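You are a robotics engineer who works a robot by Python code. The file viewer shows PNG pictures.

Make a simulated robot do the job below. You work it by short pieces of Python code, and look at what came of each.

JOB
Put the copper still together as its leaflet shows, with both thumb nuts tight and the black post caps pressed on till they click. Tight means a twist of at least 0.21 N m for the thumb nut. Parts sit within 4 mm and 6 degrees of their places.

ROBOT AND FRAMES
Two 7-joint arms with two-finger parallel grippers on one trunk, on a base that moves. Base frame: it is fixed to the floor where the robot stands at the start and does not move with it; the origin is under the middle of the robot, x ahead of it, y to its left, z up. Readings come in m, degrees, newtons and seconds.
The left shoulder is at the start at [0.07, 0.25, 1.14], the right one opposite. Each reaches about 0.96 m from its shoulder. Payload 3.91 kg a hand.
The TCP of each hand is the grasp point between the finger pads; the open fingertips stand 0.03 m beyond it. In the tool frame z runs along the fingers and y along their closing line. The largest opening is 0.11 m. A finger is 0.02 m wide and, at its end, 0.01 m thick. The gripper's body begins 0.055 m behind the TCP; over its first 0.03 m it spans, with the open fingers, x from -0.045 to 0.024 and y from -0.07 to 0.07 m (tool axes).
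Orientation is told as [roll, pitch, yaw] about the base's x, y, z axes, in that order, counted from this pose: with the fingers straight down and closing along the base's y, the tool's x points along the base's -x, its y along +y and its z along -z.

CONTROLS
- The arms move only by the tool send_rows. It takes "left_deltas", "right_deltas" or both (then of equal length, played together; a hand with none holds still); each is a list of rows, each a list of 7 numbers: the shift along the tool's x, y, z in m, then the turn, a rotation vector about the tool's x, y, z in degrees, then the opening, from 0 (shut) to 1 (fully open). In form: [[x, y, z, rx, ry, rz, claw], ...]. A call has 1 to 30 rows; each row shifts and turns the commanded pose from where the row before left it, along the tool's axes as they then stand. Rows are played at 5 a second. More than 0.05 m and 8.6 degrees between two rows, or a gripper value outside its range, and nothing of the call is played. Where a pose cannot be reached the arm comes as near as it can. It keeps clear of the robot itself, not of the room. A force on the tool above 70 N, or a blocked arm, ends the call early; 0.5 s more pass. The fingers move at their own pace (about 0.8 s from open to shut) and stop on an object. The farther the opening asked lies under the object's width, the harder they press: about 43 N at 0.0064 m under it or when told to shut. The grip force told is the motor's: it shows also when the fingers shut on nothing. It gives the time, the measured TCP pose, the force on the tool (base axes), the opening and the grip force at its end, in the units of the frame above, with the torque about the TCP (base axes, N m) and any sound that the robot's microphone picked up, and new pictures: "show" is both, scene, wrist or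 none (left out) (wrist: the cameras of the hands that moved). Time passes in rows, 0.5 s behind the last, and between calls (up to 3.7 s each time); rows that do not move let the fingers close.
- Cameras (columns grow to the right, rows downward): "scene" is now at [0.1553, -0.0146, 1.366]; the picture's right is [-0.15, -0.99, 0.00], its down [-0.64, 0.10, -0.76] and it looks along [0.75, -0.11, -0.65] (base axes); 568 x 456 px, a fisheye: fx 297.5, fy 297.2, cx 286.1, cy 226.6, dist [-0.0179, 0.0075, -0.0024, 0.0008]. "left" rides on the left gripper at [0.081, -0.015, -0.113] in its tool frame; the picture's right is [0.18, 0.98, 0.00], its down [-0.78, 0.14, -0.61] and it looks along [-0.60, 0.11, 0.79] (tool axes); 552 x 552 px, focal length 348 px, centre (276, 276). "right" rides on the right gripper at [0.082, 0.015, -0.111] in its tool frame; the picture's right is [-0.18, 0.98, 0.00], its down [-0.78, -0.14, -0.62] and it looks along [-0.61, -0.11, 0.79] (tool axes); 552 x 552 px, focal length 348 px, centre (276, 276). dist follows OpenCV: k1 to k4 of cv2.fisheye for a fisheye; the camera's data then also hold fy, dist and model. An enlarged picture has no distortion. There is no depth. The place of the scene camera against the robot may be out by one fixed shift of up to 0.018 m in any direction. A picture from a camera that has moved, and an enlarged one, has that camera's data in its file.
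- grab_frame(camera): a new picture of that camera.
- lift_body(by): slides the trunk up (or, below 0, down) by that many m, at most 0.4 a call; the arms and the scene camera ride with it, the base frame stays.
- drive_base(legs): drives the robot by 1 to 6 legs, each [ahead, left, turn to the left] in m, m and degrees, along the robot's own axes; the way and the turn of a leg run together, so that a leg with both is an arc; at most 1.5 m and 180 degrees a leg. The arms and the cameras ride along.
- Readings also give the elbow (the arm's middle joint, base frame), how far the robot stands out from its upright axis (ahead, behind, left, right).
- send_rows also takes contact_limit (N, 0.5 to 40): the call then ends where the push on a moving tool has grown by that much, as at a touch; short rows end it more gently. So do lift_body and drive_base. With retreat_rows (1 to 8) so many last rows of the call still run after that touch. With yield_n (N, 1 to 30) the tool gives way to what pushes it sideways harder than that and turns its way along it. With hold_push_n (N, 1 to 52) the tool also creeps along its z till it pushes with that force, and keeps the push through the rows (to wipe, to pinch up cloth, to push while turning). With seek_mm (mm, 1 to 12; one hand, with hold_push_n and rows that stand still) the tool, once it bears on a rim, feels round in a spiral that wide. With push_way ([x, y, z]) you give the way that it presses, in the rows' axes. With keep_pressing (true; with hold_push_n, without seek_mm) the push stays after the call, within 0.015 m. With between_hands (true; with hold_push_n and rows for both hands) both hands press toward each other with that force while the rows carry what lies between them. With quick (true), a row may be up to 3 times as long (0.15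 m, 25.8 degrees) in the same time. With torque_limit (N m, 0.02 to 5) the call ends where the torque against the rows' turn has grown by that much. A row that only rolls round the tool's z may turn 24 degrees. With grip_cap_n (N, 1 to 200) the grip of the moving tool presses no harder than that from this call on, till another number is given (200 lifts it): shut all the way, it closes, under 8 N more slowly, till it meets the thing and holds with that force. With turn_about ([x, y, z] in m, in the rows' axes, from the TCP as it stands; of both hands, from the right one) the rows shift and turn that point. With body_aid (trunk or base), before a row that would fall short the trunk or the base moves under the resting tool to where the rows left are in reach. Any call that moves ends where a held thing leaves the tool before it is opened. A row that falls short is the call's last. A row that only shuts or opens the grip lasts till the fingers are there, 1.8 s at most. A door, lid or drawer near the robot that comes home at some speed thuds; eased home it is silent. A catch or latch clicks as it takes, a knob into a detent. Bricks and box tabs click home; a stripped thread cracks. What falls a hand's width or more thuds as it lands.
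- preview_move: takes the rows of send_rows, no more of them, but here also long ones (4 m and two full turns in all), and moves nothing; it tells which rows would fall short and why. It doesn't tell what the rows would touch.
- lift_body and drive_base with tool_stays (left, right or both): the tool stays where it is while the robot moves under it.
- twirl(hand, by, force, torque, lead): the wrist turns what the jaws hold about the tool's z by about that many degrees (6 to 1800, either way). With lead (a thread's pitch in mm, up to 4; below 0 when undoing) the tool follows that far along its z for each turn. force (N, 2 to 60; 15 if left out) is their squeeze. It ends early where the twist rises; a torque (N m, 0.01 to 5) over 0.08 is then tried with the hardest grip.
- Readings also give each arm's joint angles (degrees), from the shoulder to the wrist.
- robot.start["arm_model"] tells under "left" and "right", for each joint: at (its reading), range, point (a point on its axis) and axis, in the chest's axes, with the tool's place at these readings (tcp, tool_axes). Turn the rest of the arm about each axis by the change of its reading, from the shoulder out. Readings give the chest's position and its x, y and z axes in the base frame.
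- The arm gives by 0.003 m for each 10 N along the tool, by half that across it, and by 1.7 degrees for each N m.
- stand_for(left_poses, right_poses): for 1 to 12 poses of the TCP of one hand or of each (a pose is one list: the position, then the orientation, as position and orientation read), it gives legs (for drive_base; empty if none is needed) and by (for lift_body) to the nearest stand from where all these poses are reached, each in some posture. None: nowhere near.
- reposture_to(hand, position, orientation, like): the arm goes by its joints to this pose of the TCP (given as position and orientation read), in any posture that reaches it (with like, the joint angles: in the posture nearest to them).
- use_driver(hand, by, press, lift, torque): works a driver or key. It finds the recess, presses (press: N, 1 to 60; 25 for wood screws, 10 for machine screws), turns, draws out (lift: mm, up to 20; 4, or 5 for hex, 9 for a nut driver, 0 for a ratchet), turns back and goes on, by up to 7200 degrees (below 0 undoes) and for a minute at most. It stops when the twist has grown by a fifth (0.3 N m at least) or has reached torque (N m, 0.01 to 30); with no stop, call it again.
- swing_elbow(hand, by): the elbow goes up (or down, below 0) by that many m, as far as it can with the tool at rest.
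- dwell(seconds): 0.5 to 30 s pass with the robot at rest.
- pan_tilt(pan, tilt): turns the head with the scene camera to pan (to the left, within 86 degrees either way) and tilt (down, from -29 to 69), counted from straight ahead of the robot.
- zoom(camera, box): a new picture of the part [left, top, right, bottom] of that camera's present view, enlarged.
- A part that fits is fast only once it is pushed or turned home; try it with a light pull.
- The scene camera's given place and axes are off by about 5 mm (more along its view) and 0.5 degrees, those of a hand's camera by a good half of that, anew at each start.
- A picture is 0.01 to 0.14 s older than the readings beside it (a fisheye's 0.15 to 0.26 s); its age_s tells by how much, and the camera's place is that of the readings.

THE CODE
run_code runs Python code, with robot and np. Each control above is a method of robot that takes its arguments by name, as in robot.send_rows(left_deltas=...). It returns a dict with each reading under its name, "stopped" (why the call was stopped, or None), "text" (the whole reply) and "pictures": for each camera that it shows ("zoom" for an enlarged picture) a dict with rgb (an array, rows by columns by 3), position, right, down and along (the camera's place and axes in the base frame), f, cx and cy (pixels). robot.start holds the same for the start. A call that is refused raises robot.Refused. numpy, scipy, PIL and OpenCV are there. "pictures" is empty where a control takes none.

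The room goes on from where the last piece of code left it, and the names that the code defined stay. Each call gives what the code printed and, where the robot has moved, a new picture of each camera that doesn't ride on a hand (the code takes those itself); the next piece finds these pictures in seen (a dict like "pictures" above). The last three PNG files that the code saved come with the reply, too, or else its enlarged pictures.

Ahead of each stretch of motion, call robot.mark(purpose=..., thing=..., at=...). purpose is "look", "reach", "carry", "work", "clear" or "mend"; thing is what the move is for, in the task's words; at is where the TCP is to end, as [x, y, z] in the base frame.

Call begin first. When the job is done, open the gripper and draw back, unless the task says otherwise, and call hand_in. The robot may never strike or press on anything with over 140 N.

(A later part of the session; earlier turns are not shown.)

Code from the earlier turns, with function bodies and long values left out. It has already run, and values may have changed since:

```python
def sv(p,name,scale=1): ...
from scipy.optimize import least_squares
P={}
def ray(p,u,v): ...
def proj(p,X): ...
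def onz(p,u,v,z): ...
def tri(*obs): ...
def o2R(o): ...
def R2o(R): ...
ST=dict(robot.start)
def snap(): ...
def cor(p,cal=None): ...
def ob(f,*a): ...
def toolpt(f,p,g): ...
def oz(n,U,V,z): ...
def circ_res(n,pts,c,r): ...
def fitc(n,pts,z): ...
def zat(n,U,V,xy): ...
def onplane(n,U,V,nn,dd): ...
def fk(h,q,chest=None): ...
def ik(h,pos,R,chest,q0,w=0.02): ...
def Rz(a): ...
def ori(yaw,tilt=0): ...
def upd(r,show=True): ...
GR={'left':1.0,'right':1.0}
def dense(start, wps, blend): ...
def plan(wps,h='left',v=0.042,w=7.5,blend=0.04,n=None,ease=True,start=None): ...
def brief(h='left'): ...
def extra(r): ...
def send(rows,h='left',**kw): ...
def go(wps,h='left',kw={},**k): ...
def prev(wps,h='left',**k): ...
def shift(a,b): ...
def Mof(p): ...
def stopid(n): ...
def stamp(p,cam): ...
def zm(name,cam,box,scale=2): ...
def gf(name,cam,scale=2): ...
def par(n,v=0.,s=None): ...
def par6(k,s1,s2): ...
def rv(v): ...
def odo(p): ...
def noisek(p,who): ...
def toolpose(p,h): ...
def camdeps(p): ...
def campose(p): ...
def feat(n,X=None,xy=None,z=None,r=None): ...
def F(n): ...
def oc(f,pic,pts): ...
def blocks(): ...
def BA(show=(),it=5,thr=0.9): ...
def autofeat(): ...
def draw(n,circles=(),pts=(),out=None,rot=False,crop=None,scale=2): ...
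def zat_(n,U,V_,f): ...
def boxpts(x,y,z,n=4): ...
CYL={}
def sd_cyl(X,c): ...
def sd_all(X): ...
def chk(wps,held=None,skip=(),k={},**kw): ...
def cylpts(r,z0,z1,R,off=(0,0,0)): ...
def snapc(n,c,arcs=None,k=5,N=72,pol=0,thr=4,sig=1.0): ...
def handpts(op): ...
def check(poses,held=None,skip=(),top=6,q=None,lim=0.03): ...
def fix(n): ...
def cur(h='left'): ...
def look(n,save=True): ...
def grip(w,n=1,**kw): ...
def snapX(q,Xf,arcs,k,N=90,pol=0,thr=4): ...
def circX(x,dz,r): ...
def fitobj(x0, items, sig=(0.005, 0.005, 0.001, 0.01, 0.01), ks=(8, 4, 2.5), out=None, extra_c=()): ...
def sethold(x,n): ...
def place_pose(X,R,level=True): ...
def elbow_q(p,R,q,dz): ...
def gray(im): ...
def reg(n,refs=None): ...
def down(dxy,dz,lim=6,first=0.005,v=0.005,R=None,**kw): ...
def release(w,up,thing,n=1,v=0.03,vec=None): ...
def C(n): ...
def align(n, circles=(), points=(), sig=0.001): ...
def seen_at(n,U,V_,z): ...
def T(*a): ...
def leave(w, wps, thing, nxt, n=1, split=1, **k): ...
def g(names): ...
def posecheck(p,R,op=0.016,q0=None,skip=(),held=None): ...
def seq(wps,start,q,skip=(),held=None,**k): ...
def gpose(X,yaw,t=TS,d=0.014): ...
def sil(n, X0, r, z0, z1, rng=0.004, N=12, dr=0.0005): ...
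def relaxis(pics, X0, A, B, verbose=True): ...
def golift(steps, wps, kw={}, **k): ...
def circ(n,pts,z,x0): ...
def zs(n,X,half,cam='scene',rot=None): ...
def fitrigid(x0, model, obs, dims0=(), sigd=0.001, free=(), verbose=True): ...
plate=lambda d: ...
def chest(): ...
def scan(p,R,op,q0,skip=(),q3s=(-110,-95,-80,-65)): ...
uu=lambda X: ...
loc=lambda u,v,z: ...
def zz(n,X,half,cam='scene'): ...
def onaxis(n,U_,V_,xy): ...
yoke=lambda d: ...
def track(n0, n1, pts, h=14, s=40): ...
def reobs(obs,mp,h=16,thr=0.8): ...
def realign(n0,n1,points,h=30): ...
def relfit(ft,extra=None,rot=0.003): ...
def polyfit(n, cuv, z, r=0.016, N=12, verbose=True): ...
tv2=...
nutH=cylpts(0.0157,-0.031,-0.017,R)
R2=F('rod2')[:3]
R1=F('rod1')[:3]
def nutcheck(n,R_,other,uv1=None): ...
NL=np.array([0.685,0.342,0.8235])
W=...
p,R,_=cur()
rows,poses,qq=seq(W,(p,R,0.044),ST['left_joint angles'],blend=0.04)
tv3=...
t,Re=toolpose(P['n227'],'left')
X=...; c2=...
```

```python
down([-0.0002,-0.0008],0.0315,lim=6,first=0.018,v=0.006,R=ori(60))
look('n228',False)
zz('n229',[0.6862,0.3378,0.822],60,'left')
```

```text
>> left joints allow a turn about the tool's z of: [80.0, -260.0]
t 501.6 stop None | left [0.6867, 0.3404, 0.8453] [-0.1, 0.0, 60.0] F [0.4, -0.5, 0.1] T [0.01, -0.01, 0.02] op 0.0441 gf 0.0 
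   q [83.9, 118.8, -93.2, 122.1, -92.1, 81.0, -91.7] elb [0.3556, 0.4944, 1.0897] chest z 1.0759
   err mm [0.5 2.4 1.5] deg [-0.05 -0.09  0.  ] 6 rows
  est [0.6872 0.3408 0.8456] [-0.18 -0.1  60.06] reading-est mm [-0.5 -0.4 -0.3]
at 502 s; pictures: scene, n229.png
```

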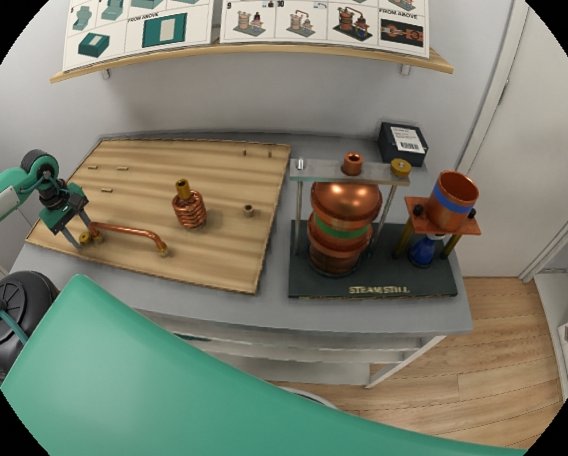

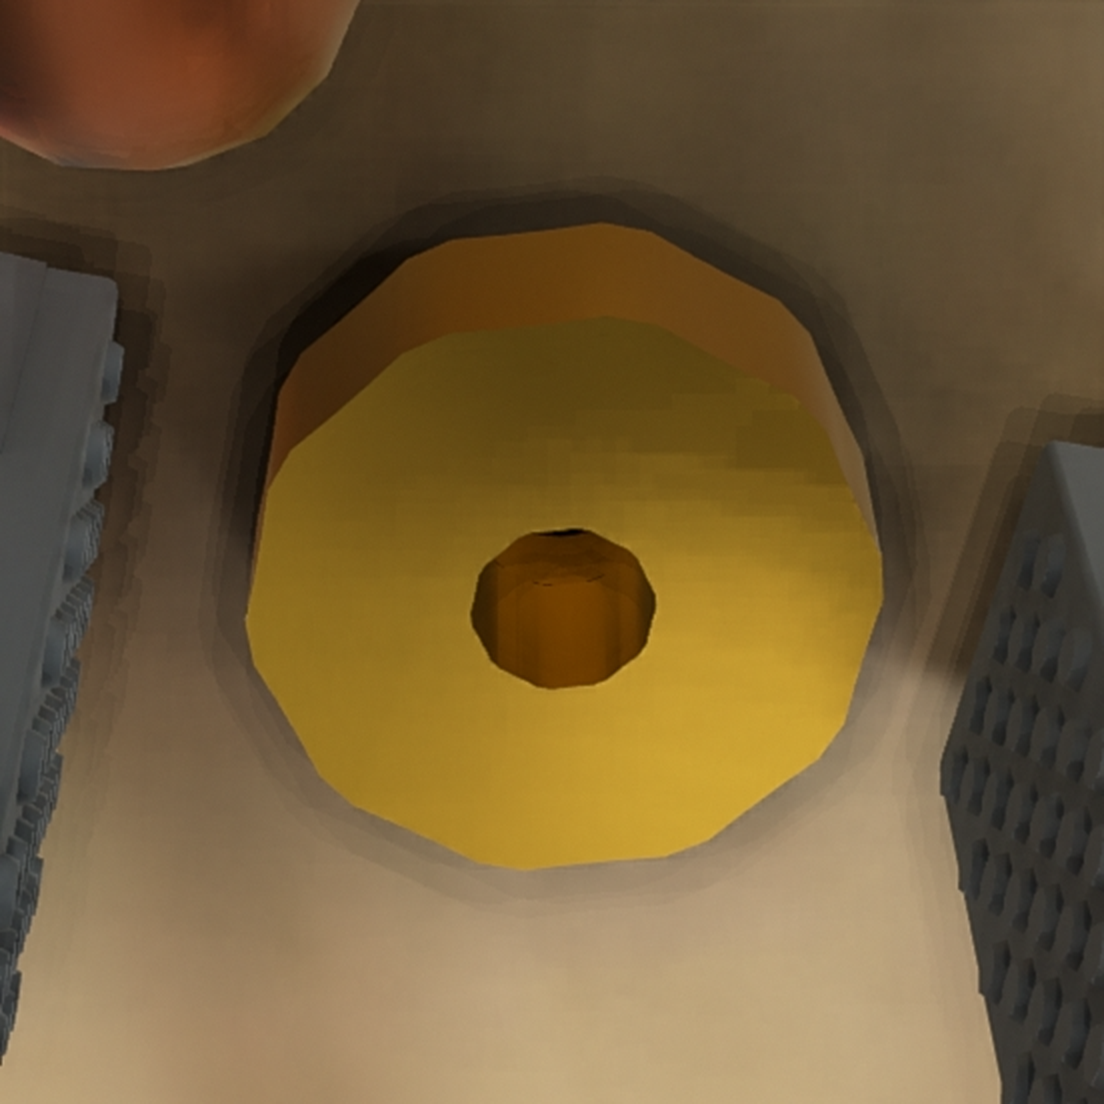

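```python
def nutpose(n,pts,r=0.01525):
    t,Re=toolpose(P[n],'left'); q=C(n)
    def at(zt):
        out=[]
        for u,v in pts:
            d=np.array(q['along'])+np.array(q['right'])*(u/2-q['cx'])/q['f']+np.array(q['down'])*(v/2-q['cy'])/q['f']; o=(q['position']-t)@Re; d=d@Re; out.append(o+d*(zt-o[2])/d[2])
        X=np.array(out); return least_squares(lambda c:np.hypot(X[:,0]-c[0],X[:,1]-c[1])-c[2],[0,0,.015]).x
    a,b=at(0.015),at(0.025); zt=0.015+0.01*(r-a[2])/(b[2]-a[2]); c=at(zt); print('  nut top in tool',(np.r_[c[:2],zt]*1e3).round(2)); return np.r_[c[:2],zt]
nutpose('n207',tv2); nutpose('n227',tv3)
tv4=[(604,316),(655,324),(793,394),(826,431),(881,551),(883,600),(846,722),(818,759),(713,839),(666,856),(528,869),(479,862),(352,805),(319,776),(252,664),(246,620),(265,497),(292,453),(400,356),(448,333)]
nT=nutpose('n229',tv4)
```

```text
nut top in tool [-0.59 -0.49 17.8 ]
  nut top in tool [ 0.37  0.07 53.39]
  nut top in tool [ 1.2   0.43 21.68]
at 502 s; pictures: none, as the robot has not moved
```

```python
send([[0.0009,0,0.002,0,0,0,0.038/0.11],[0,0,0,0,0,0,0]],grip_cap_n=35)
look('n230',False)
zz('n231',[0.6862,0.3378,0.822],60,'left')
```

```text
>> left joints allow a turn about the tool's z of: [80.0, -260.0]
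t 502.4 stop None | left [0.6859, 0.3396, 0.8437] [0.0, 0.0, 60.0] F [-0.3, 0.0, 0.2] T [0.0, -0.01, -0.02] op 0.0291 gf 33.4 
   q [83.7, 118.7, -93.4, 122.3, -92.3, 80.8, -91.3] elb [0.3532, 0.4963, 1.0938] chest z 1.0759
  est [0.6867 0.3399 0.8413] [-0.08 -0.01 59.99] reading-est mm [-0.8 -0.3  2.4]
at 502 s; pictures: scene, n231.png
```

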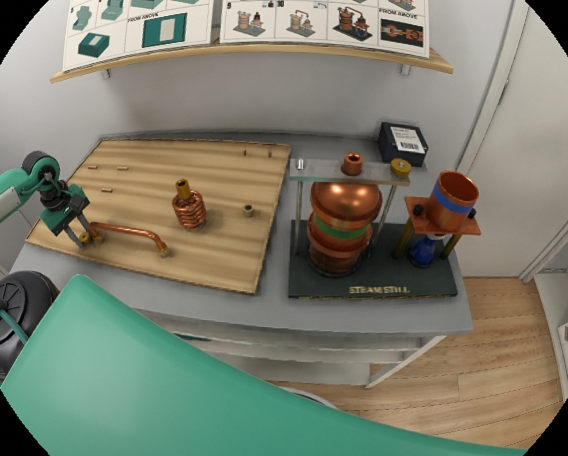

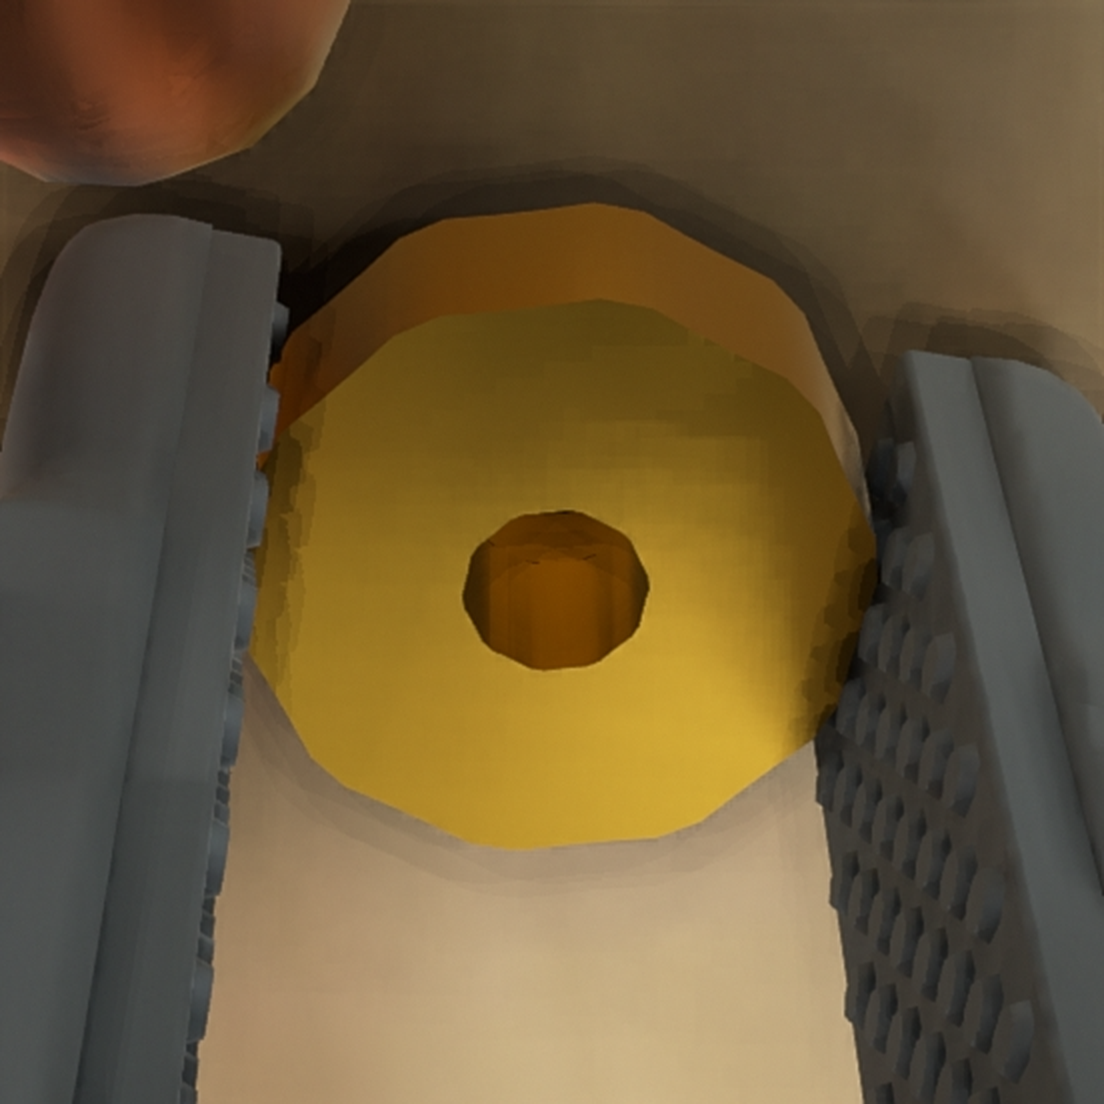

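```python
tv5=[(598,298),(648,306),(787,378),(820,415),(876,537),(703,821),(657,838),(520,849),(470,842),(343,786),(310,757),(393,338),(440,316)]
nT=nutpose('n231',tv5); nutT=nT+[0,0,0.0147]
p,R,_=cur()
robot.mark(purpose='carry',thing='thumb nut',at=[float(R1[0]),float(R1[1]),1.067])
W=[(np.array([0.684,0.325,0.955]),ori(62)),(np.array([0.655,-0.05,1.122]),ori(77)),(np.array([R1[0],R1[1]+0.02,1.12]),ori(80)),(np.array([R1[0],R1[1],1.115]),ori(80))]
rows,poses,qq=seq(W,(p+[0,0,0.04],R,0.029),ST['left_joint angles'],skip=('board',),held=nutH,blend=0.04)
golift([[0,0,0.012],[0,0,0.03]],W,blend=0.04)
look('n232',False)
zz('n233',R1+[0,0,0.015],70,'left')
zz('n234',R1+[0,0,0.02],46,'right')
```

```text
nut top in tool [-0.12  0.01 19.4 ]
  clear: [(('held', 'pipe0'), 13, 0), (('finger', 'pipe0'), 15, 0), (('held', 'pipe1'), 30, 0), (('finger', 'pipe1'), 31, 0)] ik err 0.1 q [109.  38. -74. 115. -64. 107.   7.] elb [0.73 0.18 1.19]
     n 16 min [ 85.  38. -85. 115. -88.  90. -90.] max [109. 118. -62. 132. -61. 113.   7.]
   >> left joints allow a turn about the tool's z of: [180.0, -200.0]
t 507.1 stop None | left [0.6468, -0.1591, 1.1144] [-0.1, -0.2, 80.4] F [-0.3, 0.5, 0.0] T [0.01, -0.01, -0.02] op 0.0291 gf 34.0 
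   q [117.1, 39.9, -83.7, 115.5, -60.7, 101.6, 5.1] elb [0.7194, 0.1943, 1.2248] chest z 1.0753
   err mm [ 1.2  0.3 -0.6] 18 rows
  est [ 0.6465 -0.1585  1.1133] [-0.11 -0.19 80.33] reading-est mm [ 0.3 -0.6  1.1]
at 507 s; pictures: scene, n233.png, n234.png
```

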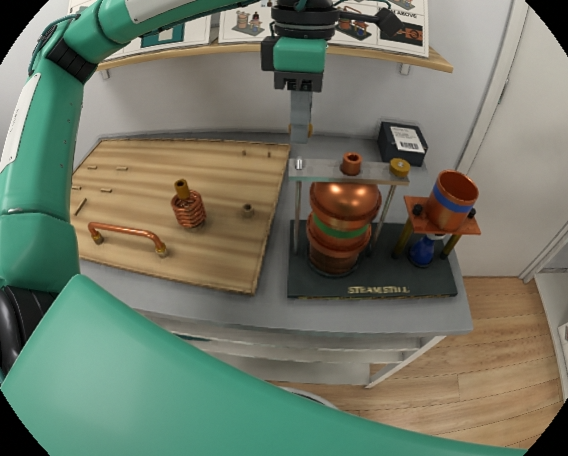

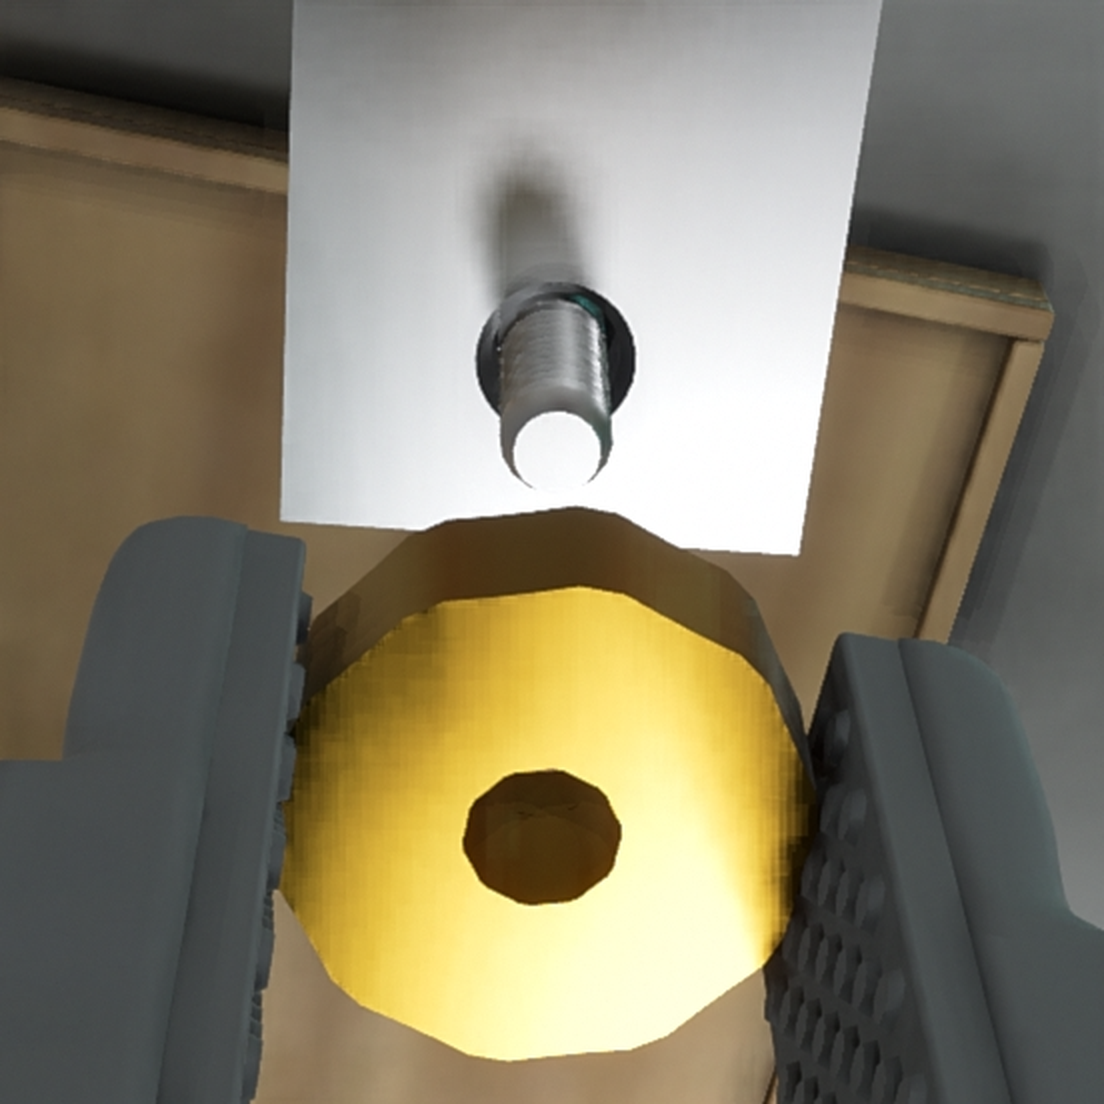

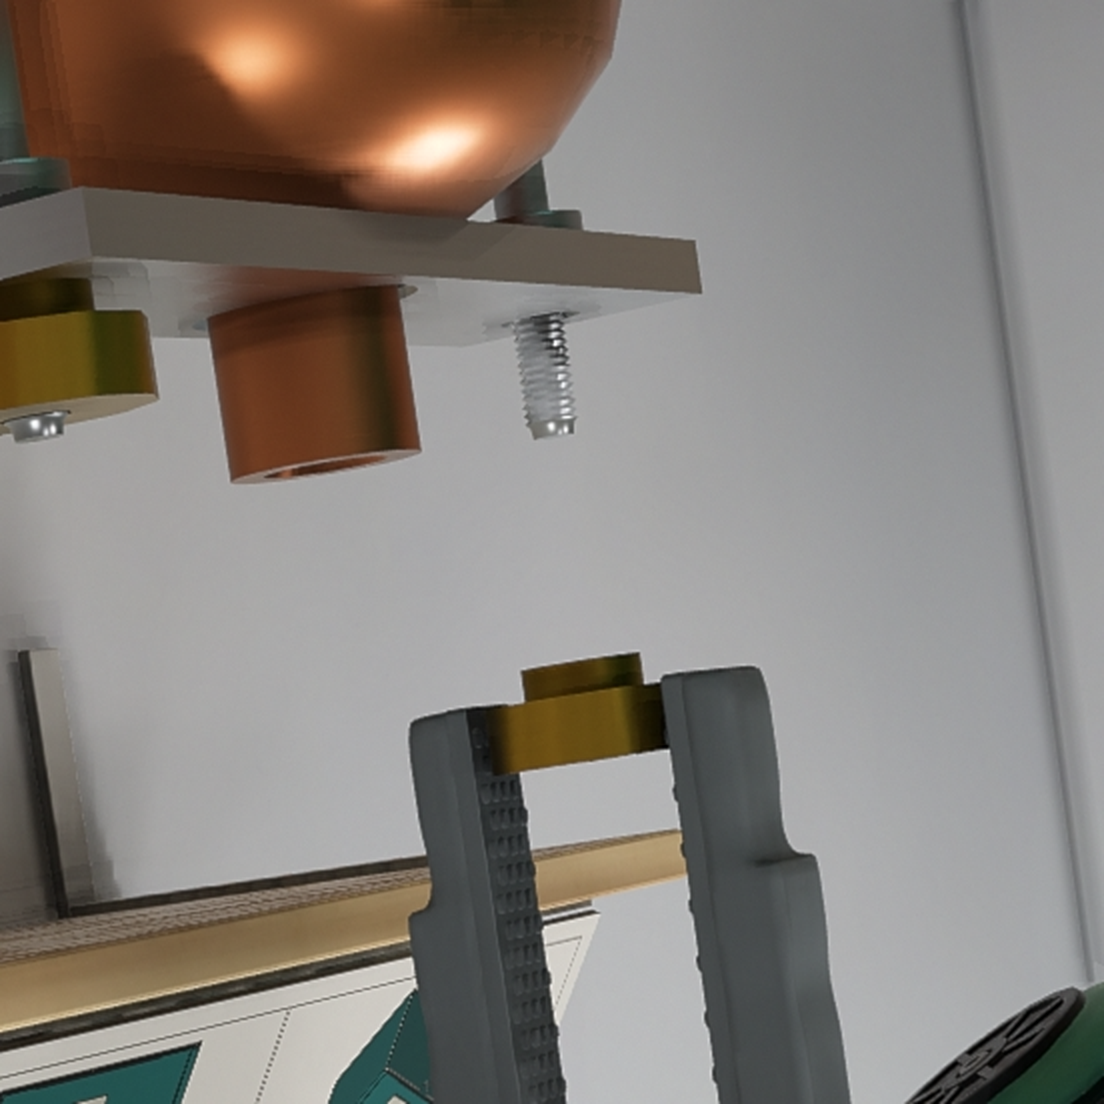

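```python
t,Re=toolpose(P['n233'],'left')
Xr=oz('n233',557,451,1.0455); mv=Xr-(t+Re@nutT); print('rod',Xr,'move',(mv*1e3).round(2))
align('n234',points=[('rod1',554,436),('rod2',40,440)],sig=0.003)
a=onaxis('n234',580,662,R1[:2])
u,o1,r_,s_=sil('n234',R1,0.0037,1.030,1.044); u,o2,r_,s_=sil('n234',R1,0.009,a[2]+0.0005,a[2]+0.0025,dr=0.001); print('along u',mv[:2]@u*1e3,'right cam',-(o2-o1)*1e3)
refB=[oz('n233',281,521,1.027),oz('n233',799,556,1.027)]
if abs(mv[:2]@u+(o2-o1))<0.0008:
    down(mv[:2]*0.85,a[2]-1.0455-0.0015,lim=5,first=0.012,v=0.005,R=ori(80.3))
    look('n235',False)
    zz('n236',R1+[0,0,0.005],70,'left')
    zz('n237',R1+[0,0,0.005],46,'right')
    zz('n238',R1+[0,0,0.005],20)
```

```text
rod [ 0.645  -0.1597  1.0455] move [ -1.6   -1.44 -33.74]
  align n234 [ 0.4  0.3 -2.8] rms 0.13
  z [1.0793] [ 2.8 -0.4]
along u 0.7306345559940188 right cam 0.7999999999999952
   >> left joints allow a turn about the tool's z of: [180.0, -200.0]
t 509.0 stop None | left [0.6425, -0.1601, 1.0839] [-0.1, -0.2, 80.4] F [0.0, -0.5, -0.1] T [0.04, -0.02, 0.01] op 0.0291 gf 33.6 
   q [114.6, 40.4, -84.8, 118.5, -63.3, 99.2, 6.4] elb [0.7238, 0.2001, 1.2086] chest z 1.0753
   err mm [-2.6 -0.4  2.9] deg [ 0.18 -0.13  0.1 ] 7 rows
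  est [ 0.6427 -0.1609  1.0821] [-0.   -0.13 80.35] reading-est mm [-0.2  0.8  1.8]
at 509 s; pictures: scene, n236.png, n237.png, n238.png
```

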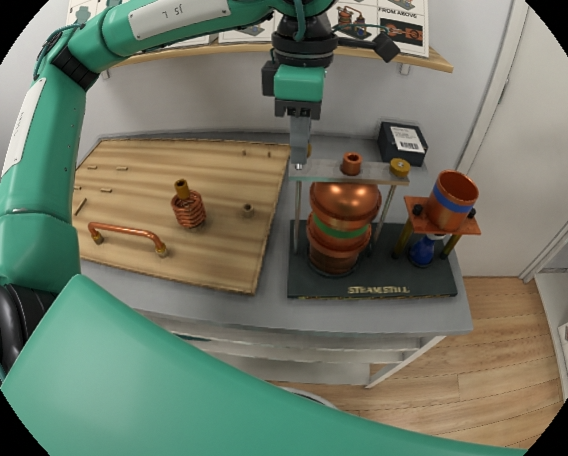

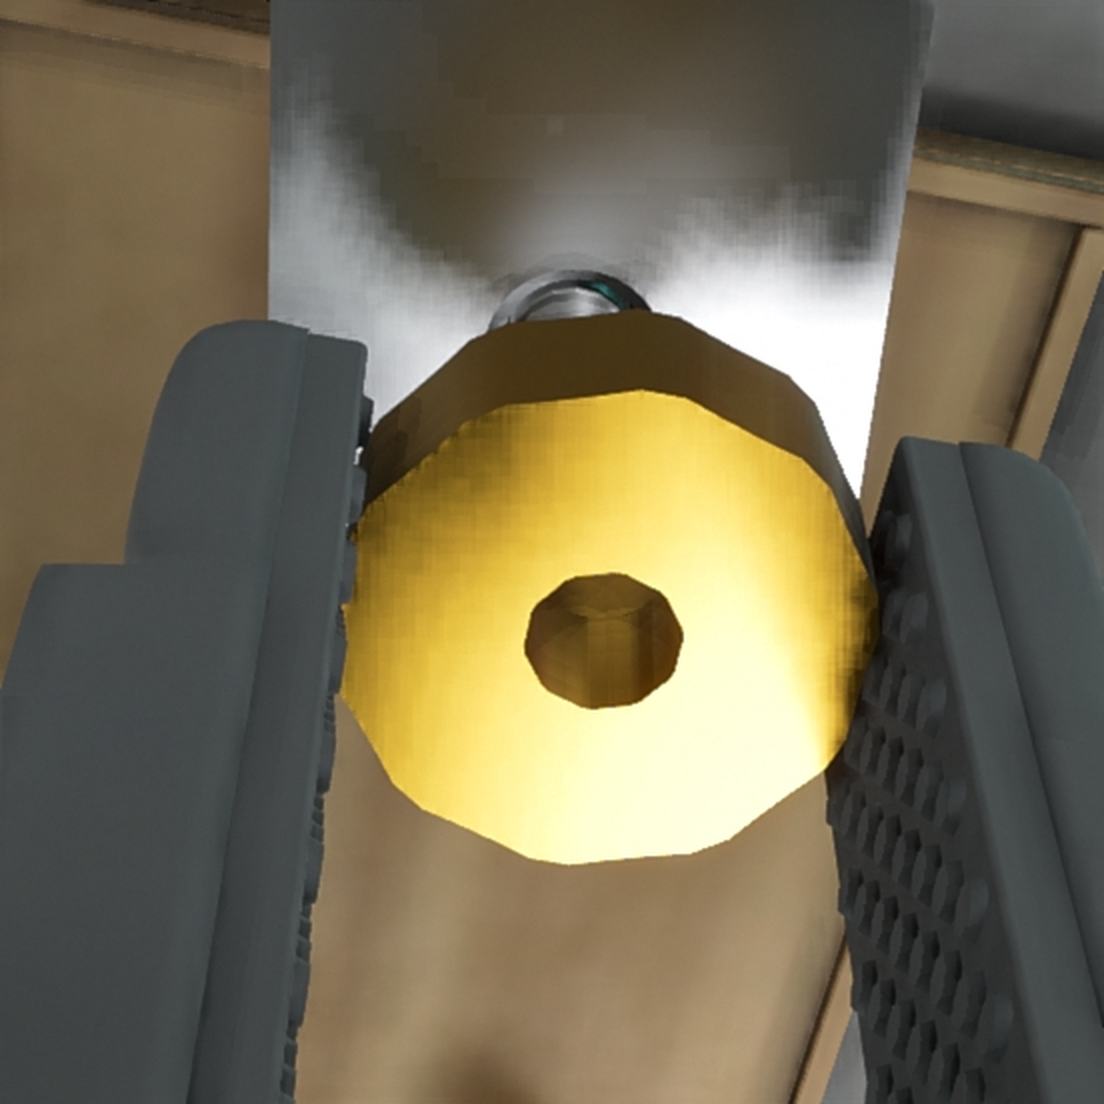

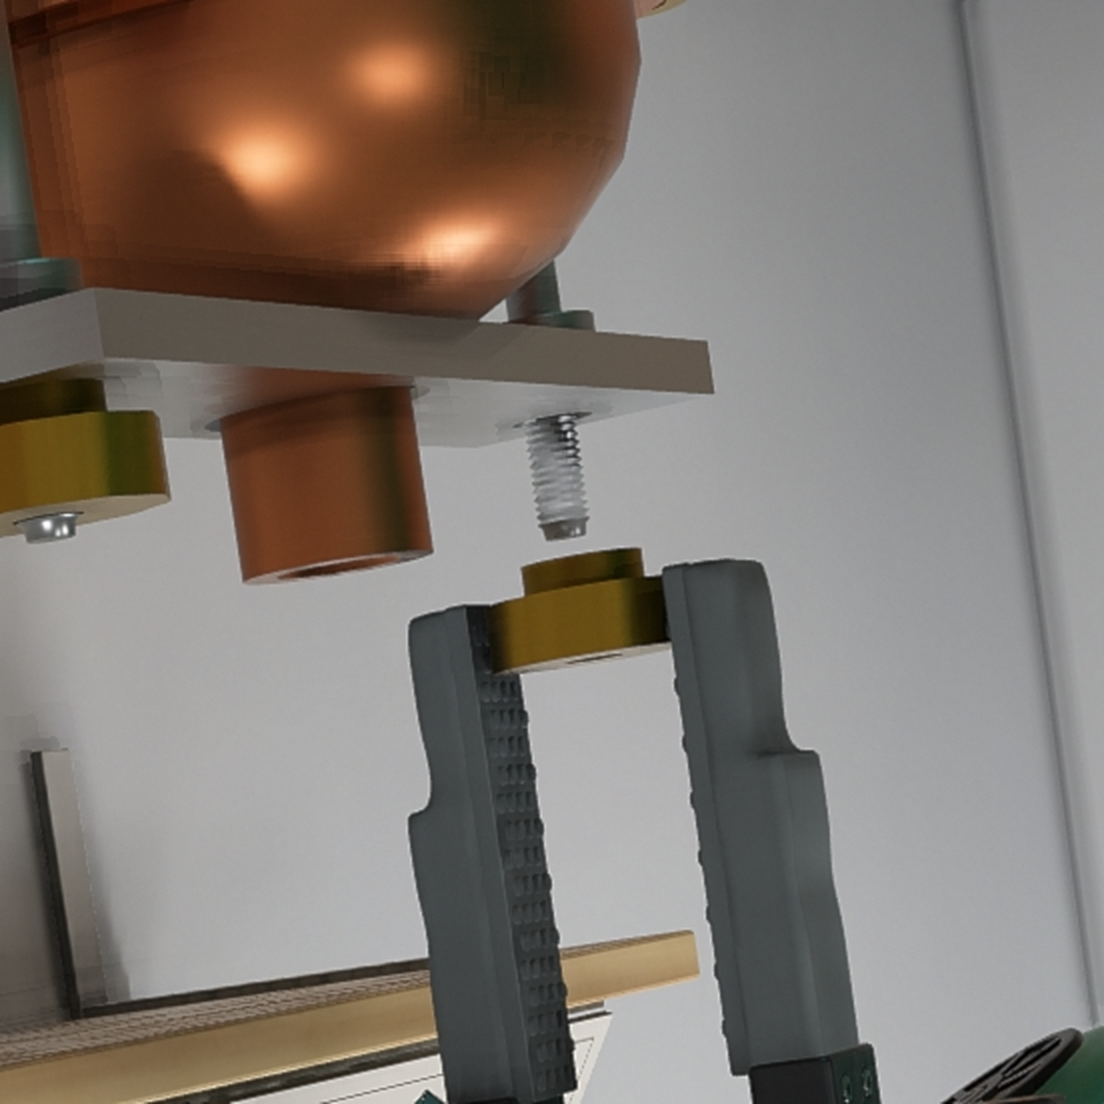

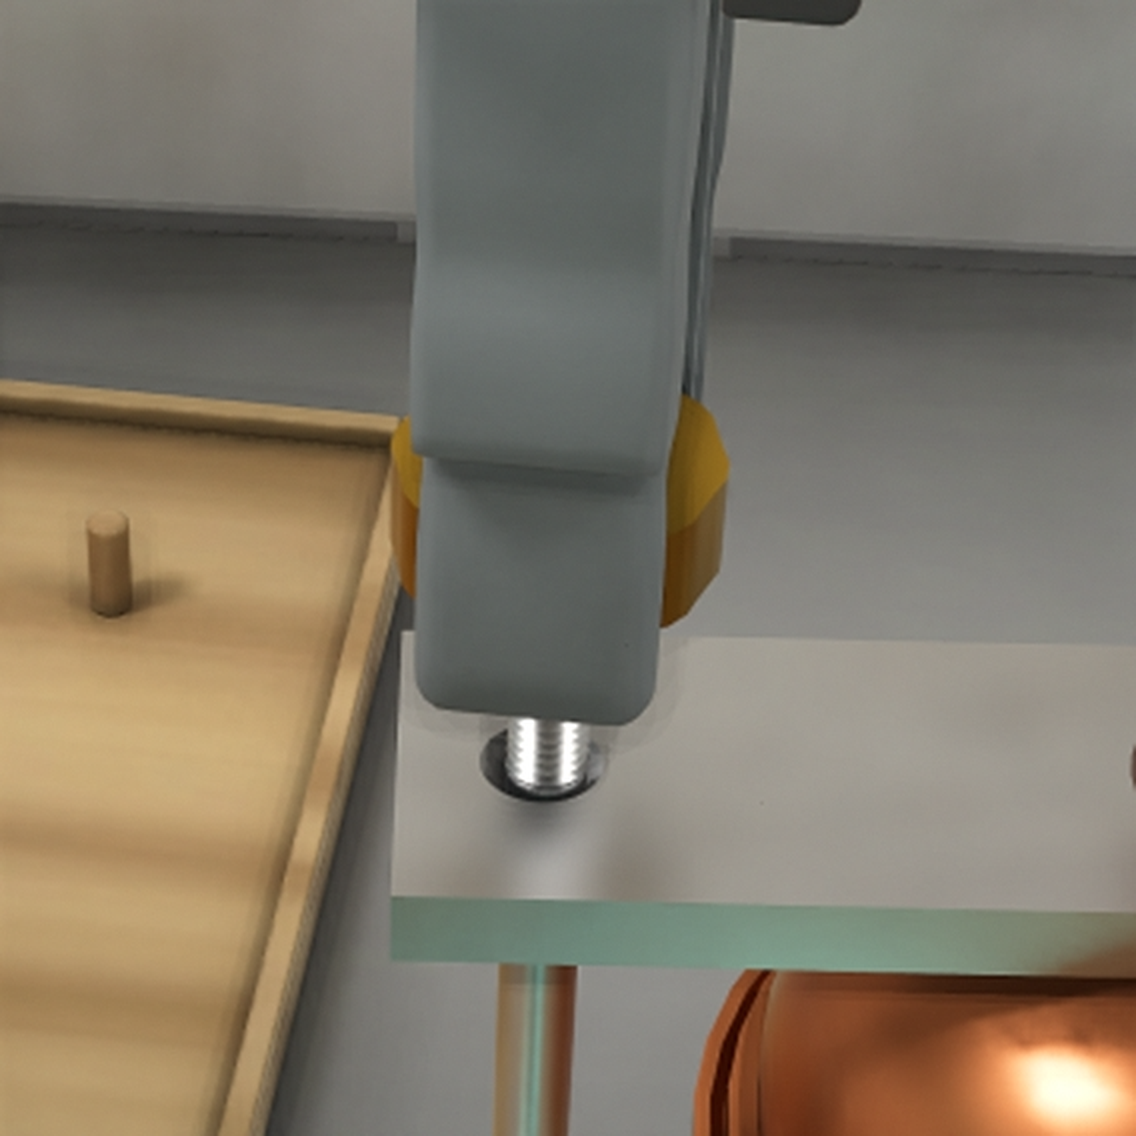

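```python
def nutoff(nr,ns,zb):
    P[nr]['dt']=P['n234']['dt'].copy()
    u1,o1,_,_=sil(nr,R1,0.0037,1.029,1.040); _,o2,r_,_=sil(nr,R1,0.009,zb+0.0007,zb+0.0027,dr=0.001)
    u2,o3,r3,_=sil(ns,R1,0.0037,1.0275,1.0305); _,o4,r4,_=sil(ns,R1,0.0151,zb+0.006,zb+0.013,dr=0.0007)
    print('  right %.2f scene %.2f (r %.2f %.2f)'%((o2-o1)*1e3,(o4-o3)*1e3,r3*1e3,r4*1e3),u1.round(2),u2.round(2))
    return np.linalg.solve(np.array([u1,u2]),[o2-o1,o4-o3])
P['n237']['dt']=P['n234']['dt'].copy(); a=onaxis('n237',581,557,R1[:2])
d=nutoff('n237','n238',a[2]); print(d*1e3)
draw('n238',[np.r_[R1[:2],1.027,0.004],np.r_[R1[:2]+d,a[2]+0.0147,0.0152]],[],out='n238d.png')
```

```text
z [1.0487] [-5.9  0.8]
  right 1.75 scene -0.50 (r 3.35 15.25) [-0.88  0.47] [0.08 1.  ]
[-2.1627 -0.3258]
at 509 s; pictures: n238d.png
```

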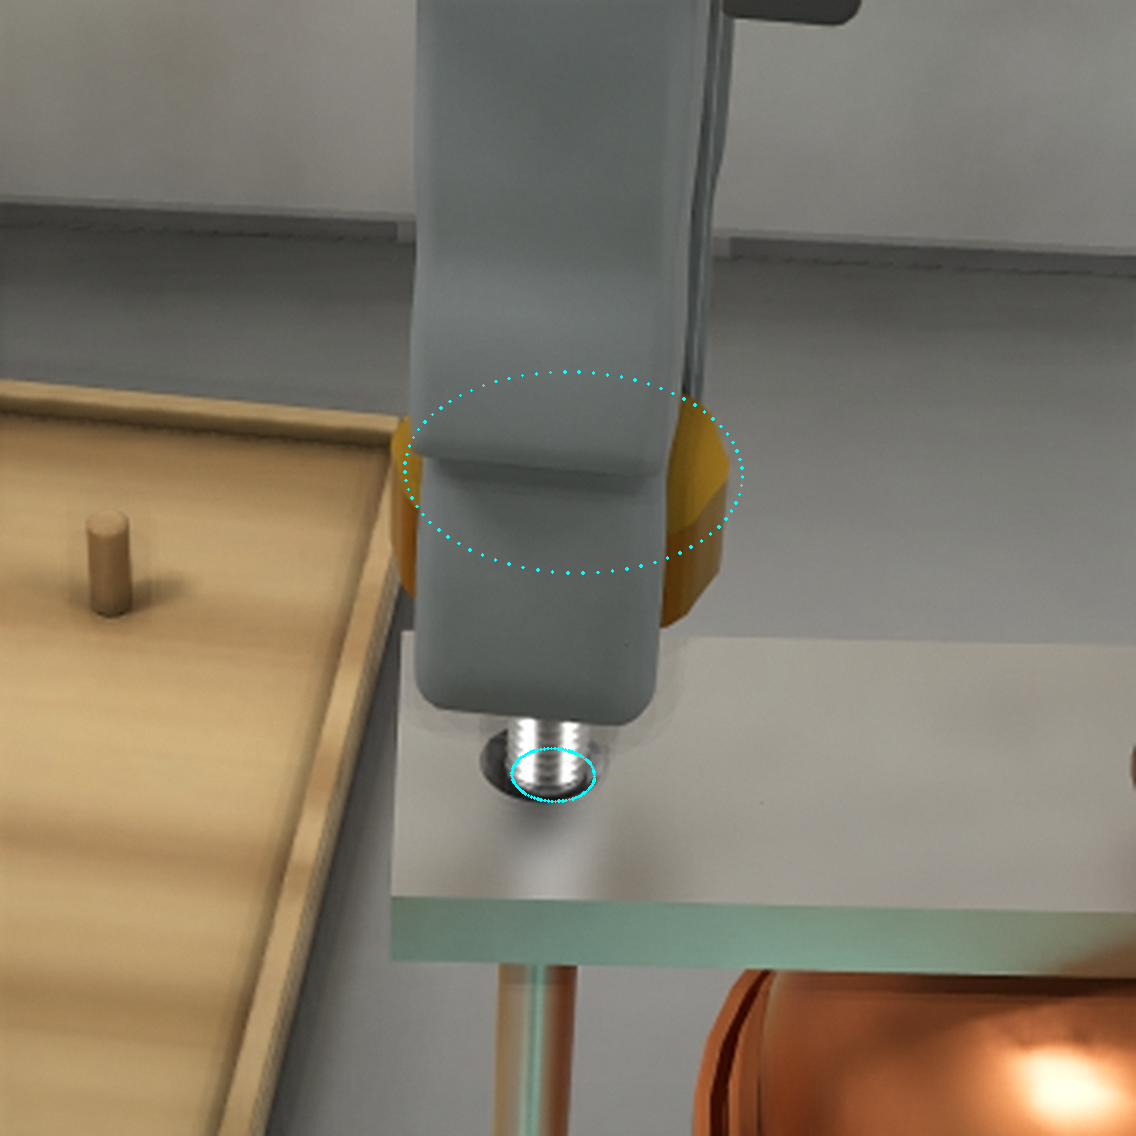

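```python
down([0.0014,-0.0001],0.0016,lim=5,first=0.0008,v=0.002)
zz('n239',R1+[0,0,0.005],46,'right')
zz('n240',R1+[0,0,0.005],20)
P['n239']['dt']=P['n234']['dt'].copy()
d=nutoff('n239','n240',a[2]-0.0018); print(d*1e3)
```

```text
>> left joints allow a turn about the tool's z of: [180.0, -200.0]
t 509.8 stop None | left [0.6461, -0.1605, 1.0821] [-0.1, -0.2, 80.4] F [-1.1, 0.4, 0.1] T [-0.01, 0.01, 0.0] op 0.0291 gf 34.2 
   q [114.3, 40.5, -84.9, 118.3, -63.7, 99.2, 6.1] elb [0.7225, 0.1966, 1.2084] chest z 1.0753
   err mm [2.  0.5 1.6] deg [ 0.05 -0.11  0.05] 2 rows
  right -0.55 scene -1.00 (r 3.30 15.25) [-0.88  0.47] [0.08 1.  ]
[ 0.0811 -1.0099]
at 510 s; pictures: scene, n239.png, n240.png
```

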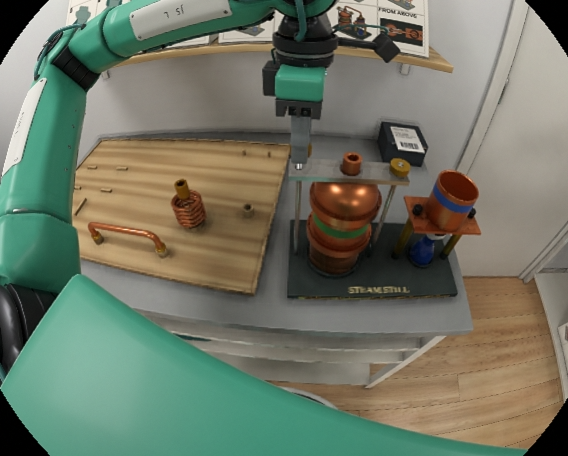

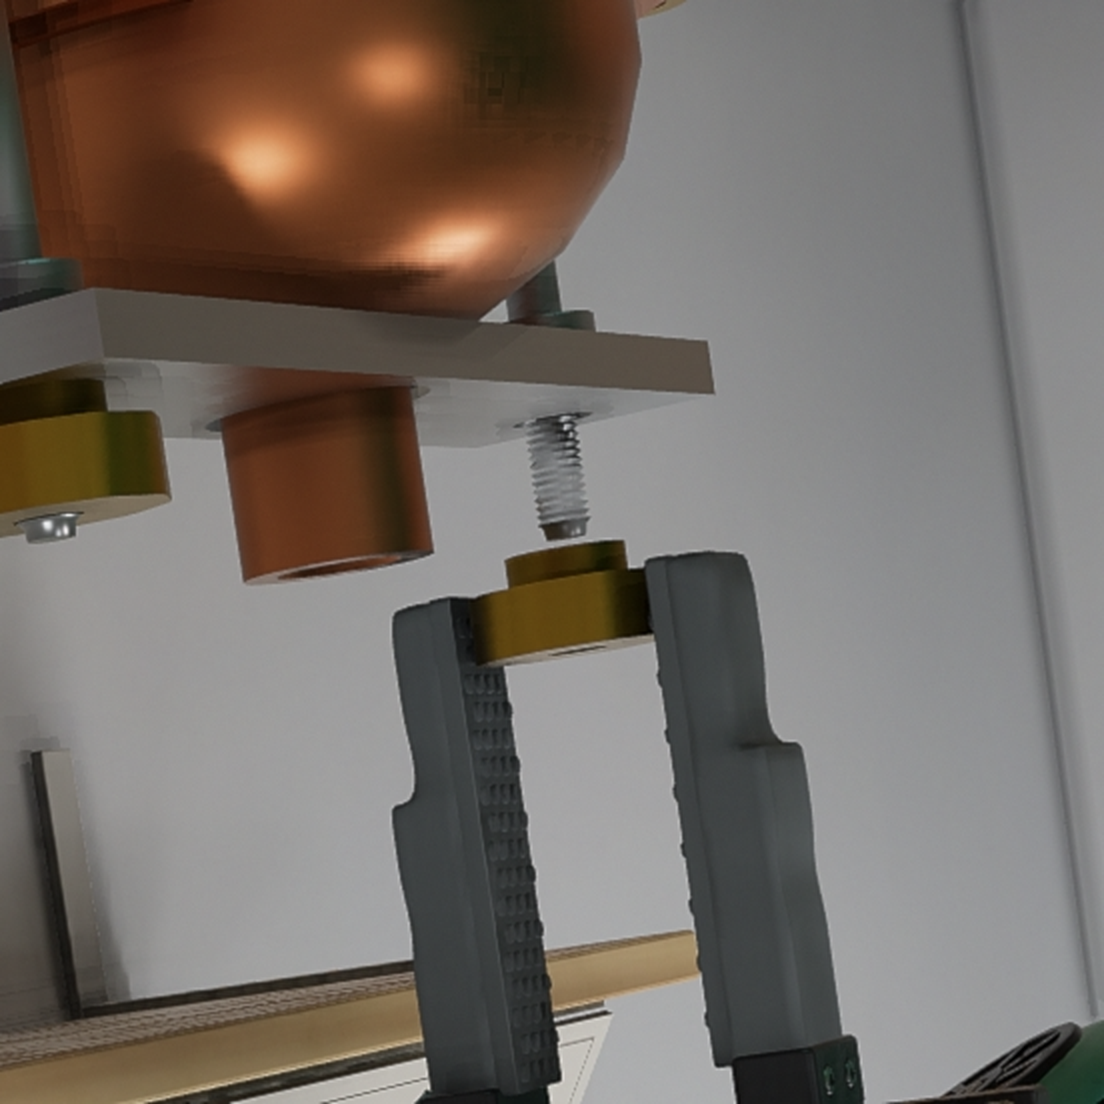

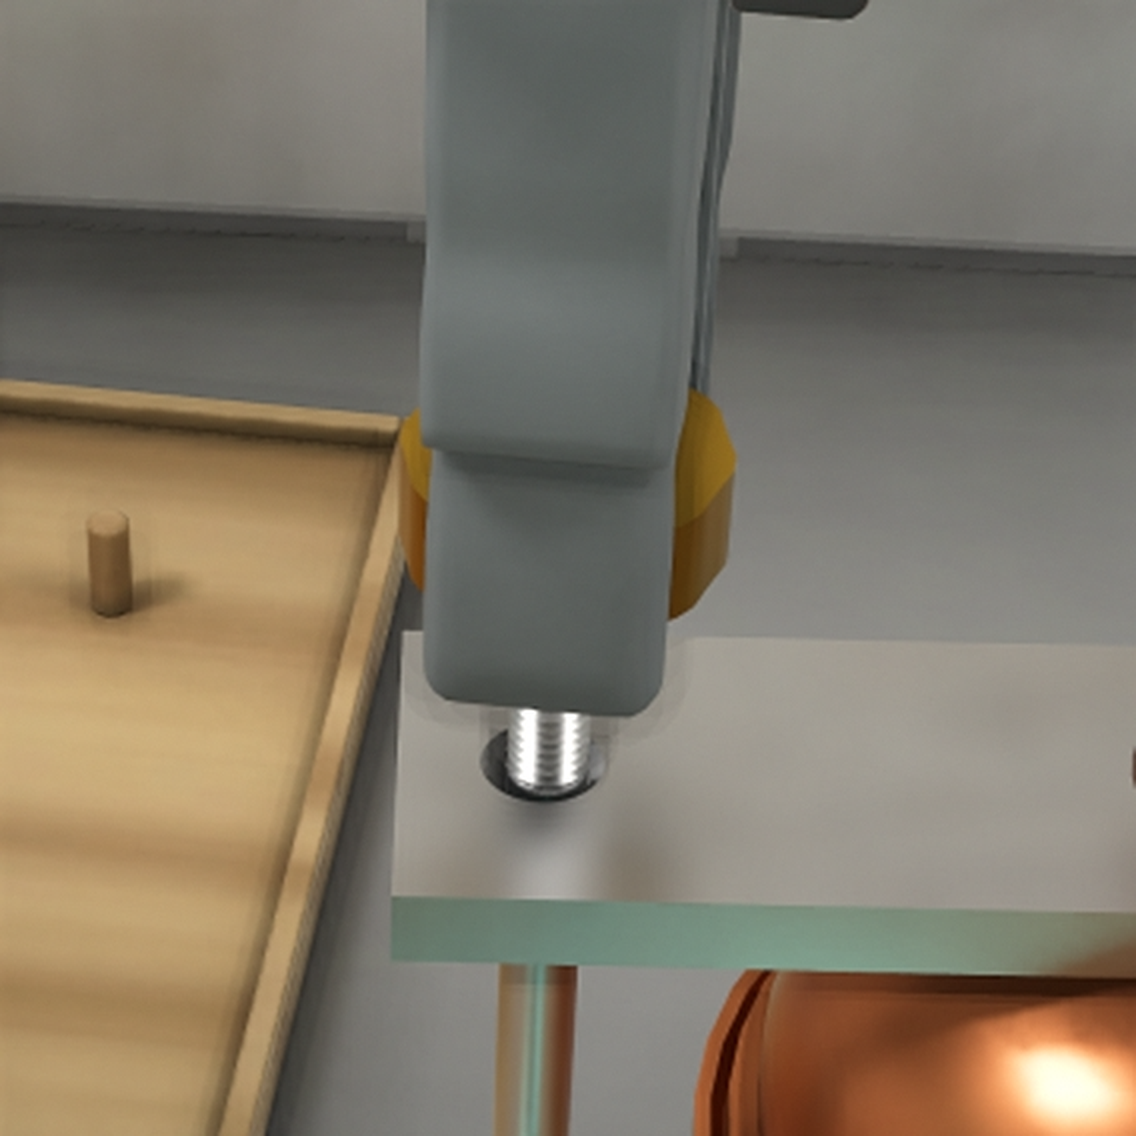

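```python
down([0,0.0002],0.02,lim=4,first=0.002,v=0.002)
zz('n241',R1+[0,0,0.005],46,'right')
```

```text
>> left joints allow a turn about the tool's z of: [180.0, -200.0]
   >> stopped in row 9 (left hand): the force on the tool changed by as much as was asked; the commanded pose now lies on the row's line, as far along as the tool got
t 512.1 stop stopped in row 9 (left hand): the force on the tool changed by as much as was asked; the commanded pose now lies on the row's line, as far along as the tool got | left [0.6448, -0.1591, 1.0687] [0.2, -0.3, 80.4] F [-4.1, 1.6, -2.8] T [0.04, 0.07, -0.02] op 0.0291 gf 33.8 
   q [113.0, 40.6, -85.5, 119.3, -64.9, 98.2, 6.4] elb [0.725, 0.1966, 1.1967] chest z 1.0753
   err mm [-1.3  1.2  6.6] deg [0.15 0.28 0.  ] 11 rows
at 512 s; pictures: scene, n241.png
```

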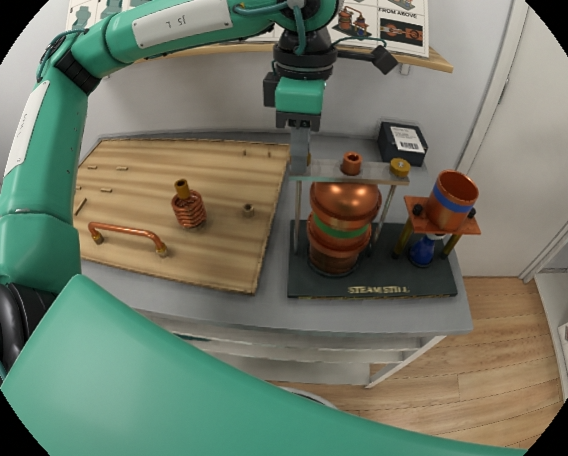

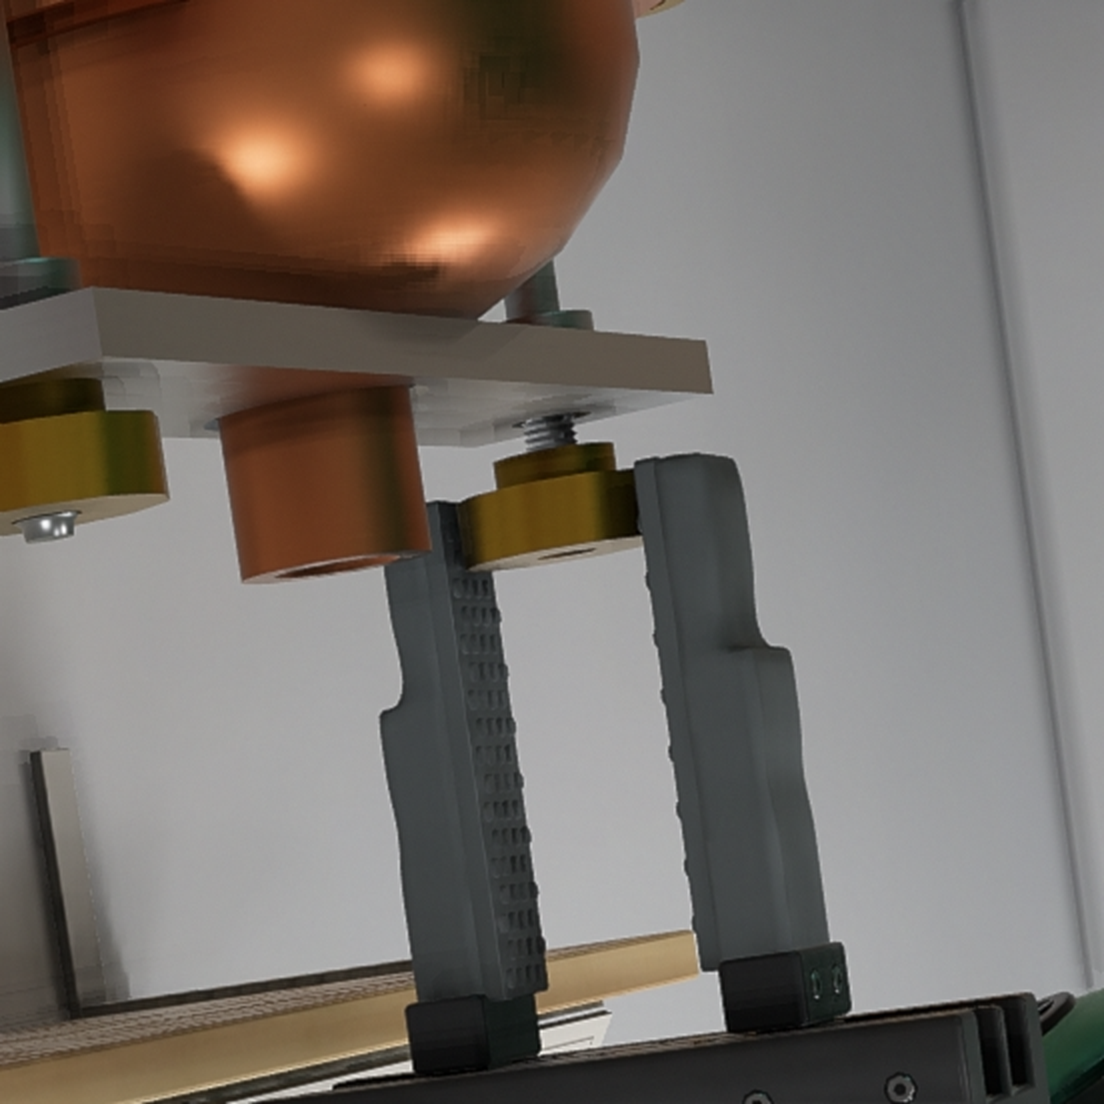

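```python
robot.mark(purpose='work',thing='thumb nut',at=[float(R1[0]),float(R1[1]),1.064])
p,R,_=cur()
send([[*map(float,R.T@np.array([-0.0007,0.0003,-0.0013])),0,0,0,0]])
r=robot.twirl(hand='left',by=1800,force=15,torque=0.3,lead=1.25); upd(r,False); print(r['stopped']); print('\n'.join(l for l in r['text'].split('\n') if not l.startswith('right') and not l.startswith('chest')))
zz('n242',R1+[0,0,0.005],46,'right')
look('n243')
```

```text
>> left joints allow a turn about the tool's z of: [180.0, -200.0]
t 512.5 stop None | left [0.6447, -0.1591, 1.0687] [0.1, -0.3, 80.4] F [-2.2, 0.8, 2.3] T [0.06, 0.07, -0.03] op 0.0291 gf 33.6 
   q [113.0, 40.7, -85.5, 119.3, -65.0, 98.2, 6.4] elb [0.725, 0.1966, 1.1967] chest z 1.0754
None
clock: 573.7
left_position: [0.6455, -0.1594, 1.0649]
left_orientation: [0.1, -0.2, -80.3]
left_contact_force: [-0.2, 0.1, 0.2]
left_mean force: [-0.33, -0.03, -0.47]
left_torque: [-0.01, 0.02, -0.02]
left_opening: 0.0452
left_finger_force: 0.1
left_joint angles: [91.7, 35.8, -60.5, 119.8, -72.8, 115.2, -147.3]
left_elbow: [0.7535, 0.1527, 1.0965]
trunk travel left (down, up): [-0.51, 0.43]
robot x, y, heading: [0.1899, -0.0986, -24.8]
stands out: [0.499, 0.29, 0.55, 0.72]
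head pan, tilt: [23.9, 49.9]
fingers rolled: 1060.0
strokes: 7
  est [ 0.6461 -0.1604  1.0636] [  0.06  -0.24 -80.42] reading-est mm [-0.6  1.   1.3]
at 574 s; pictures: scene, n242.png, n243.png
```

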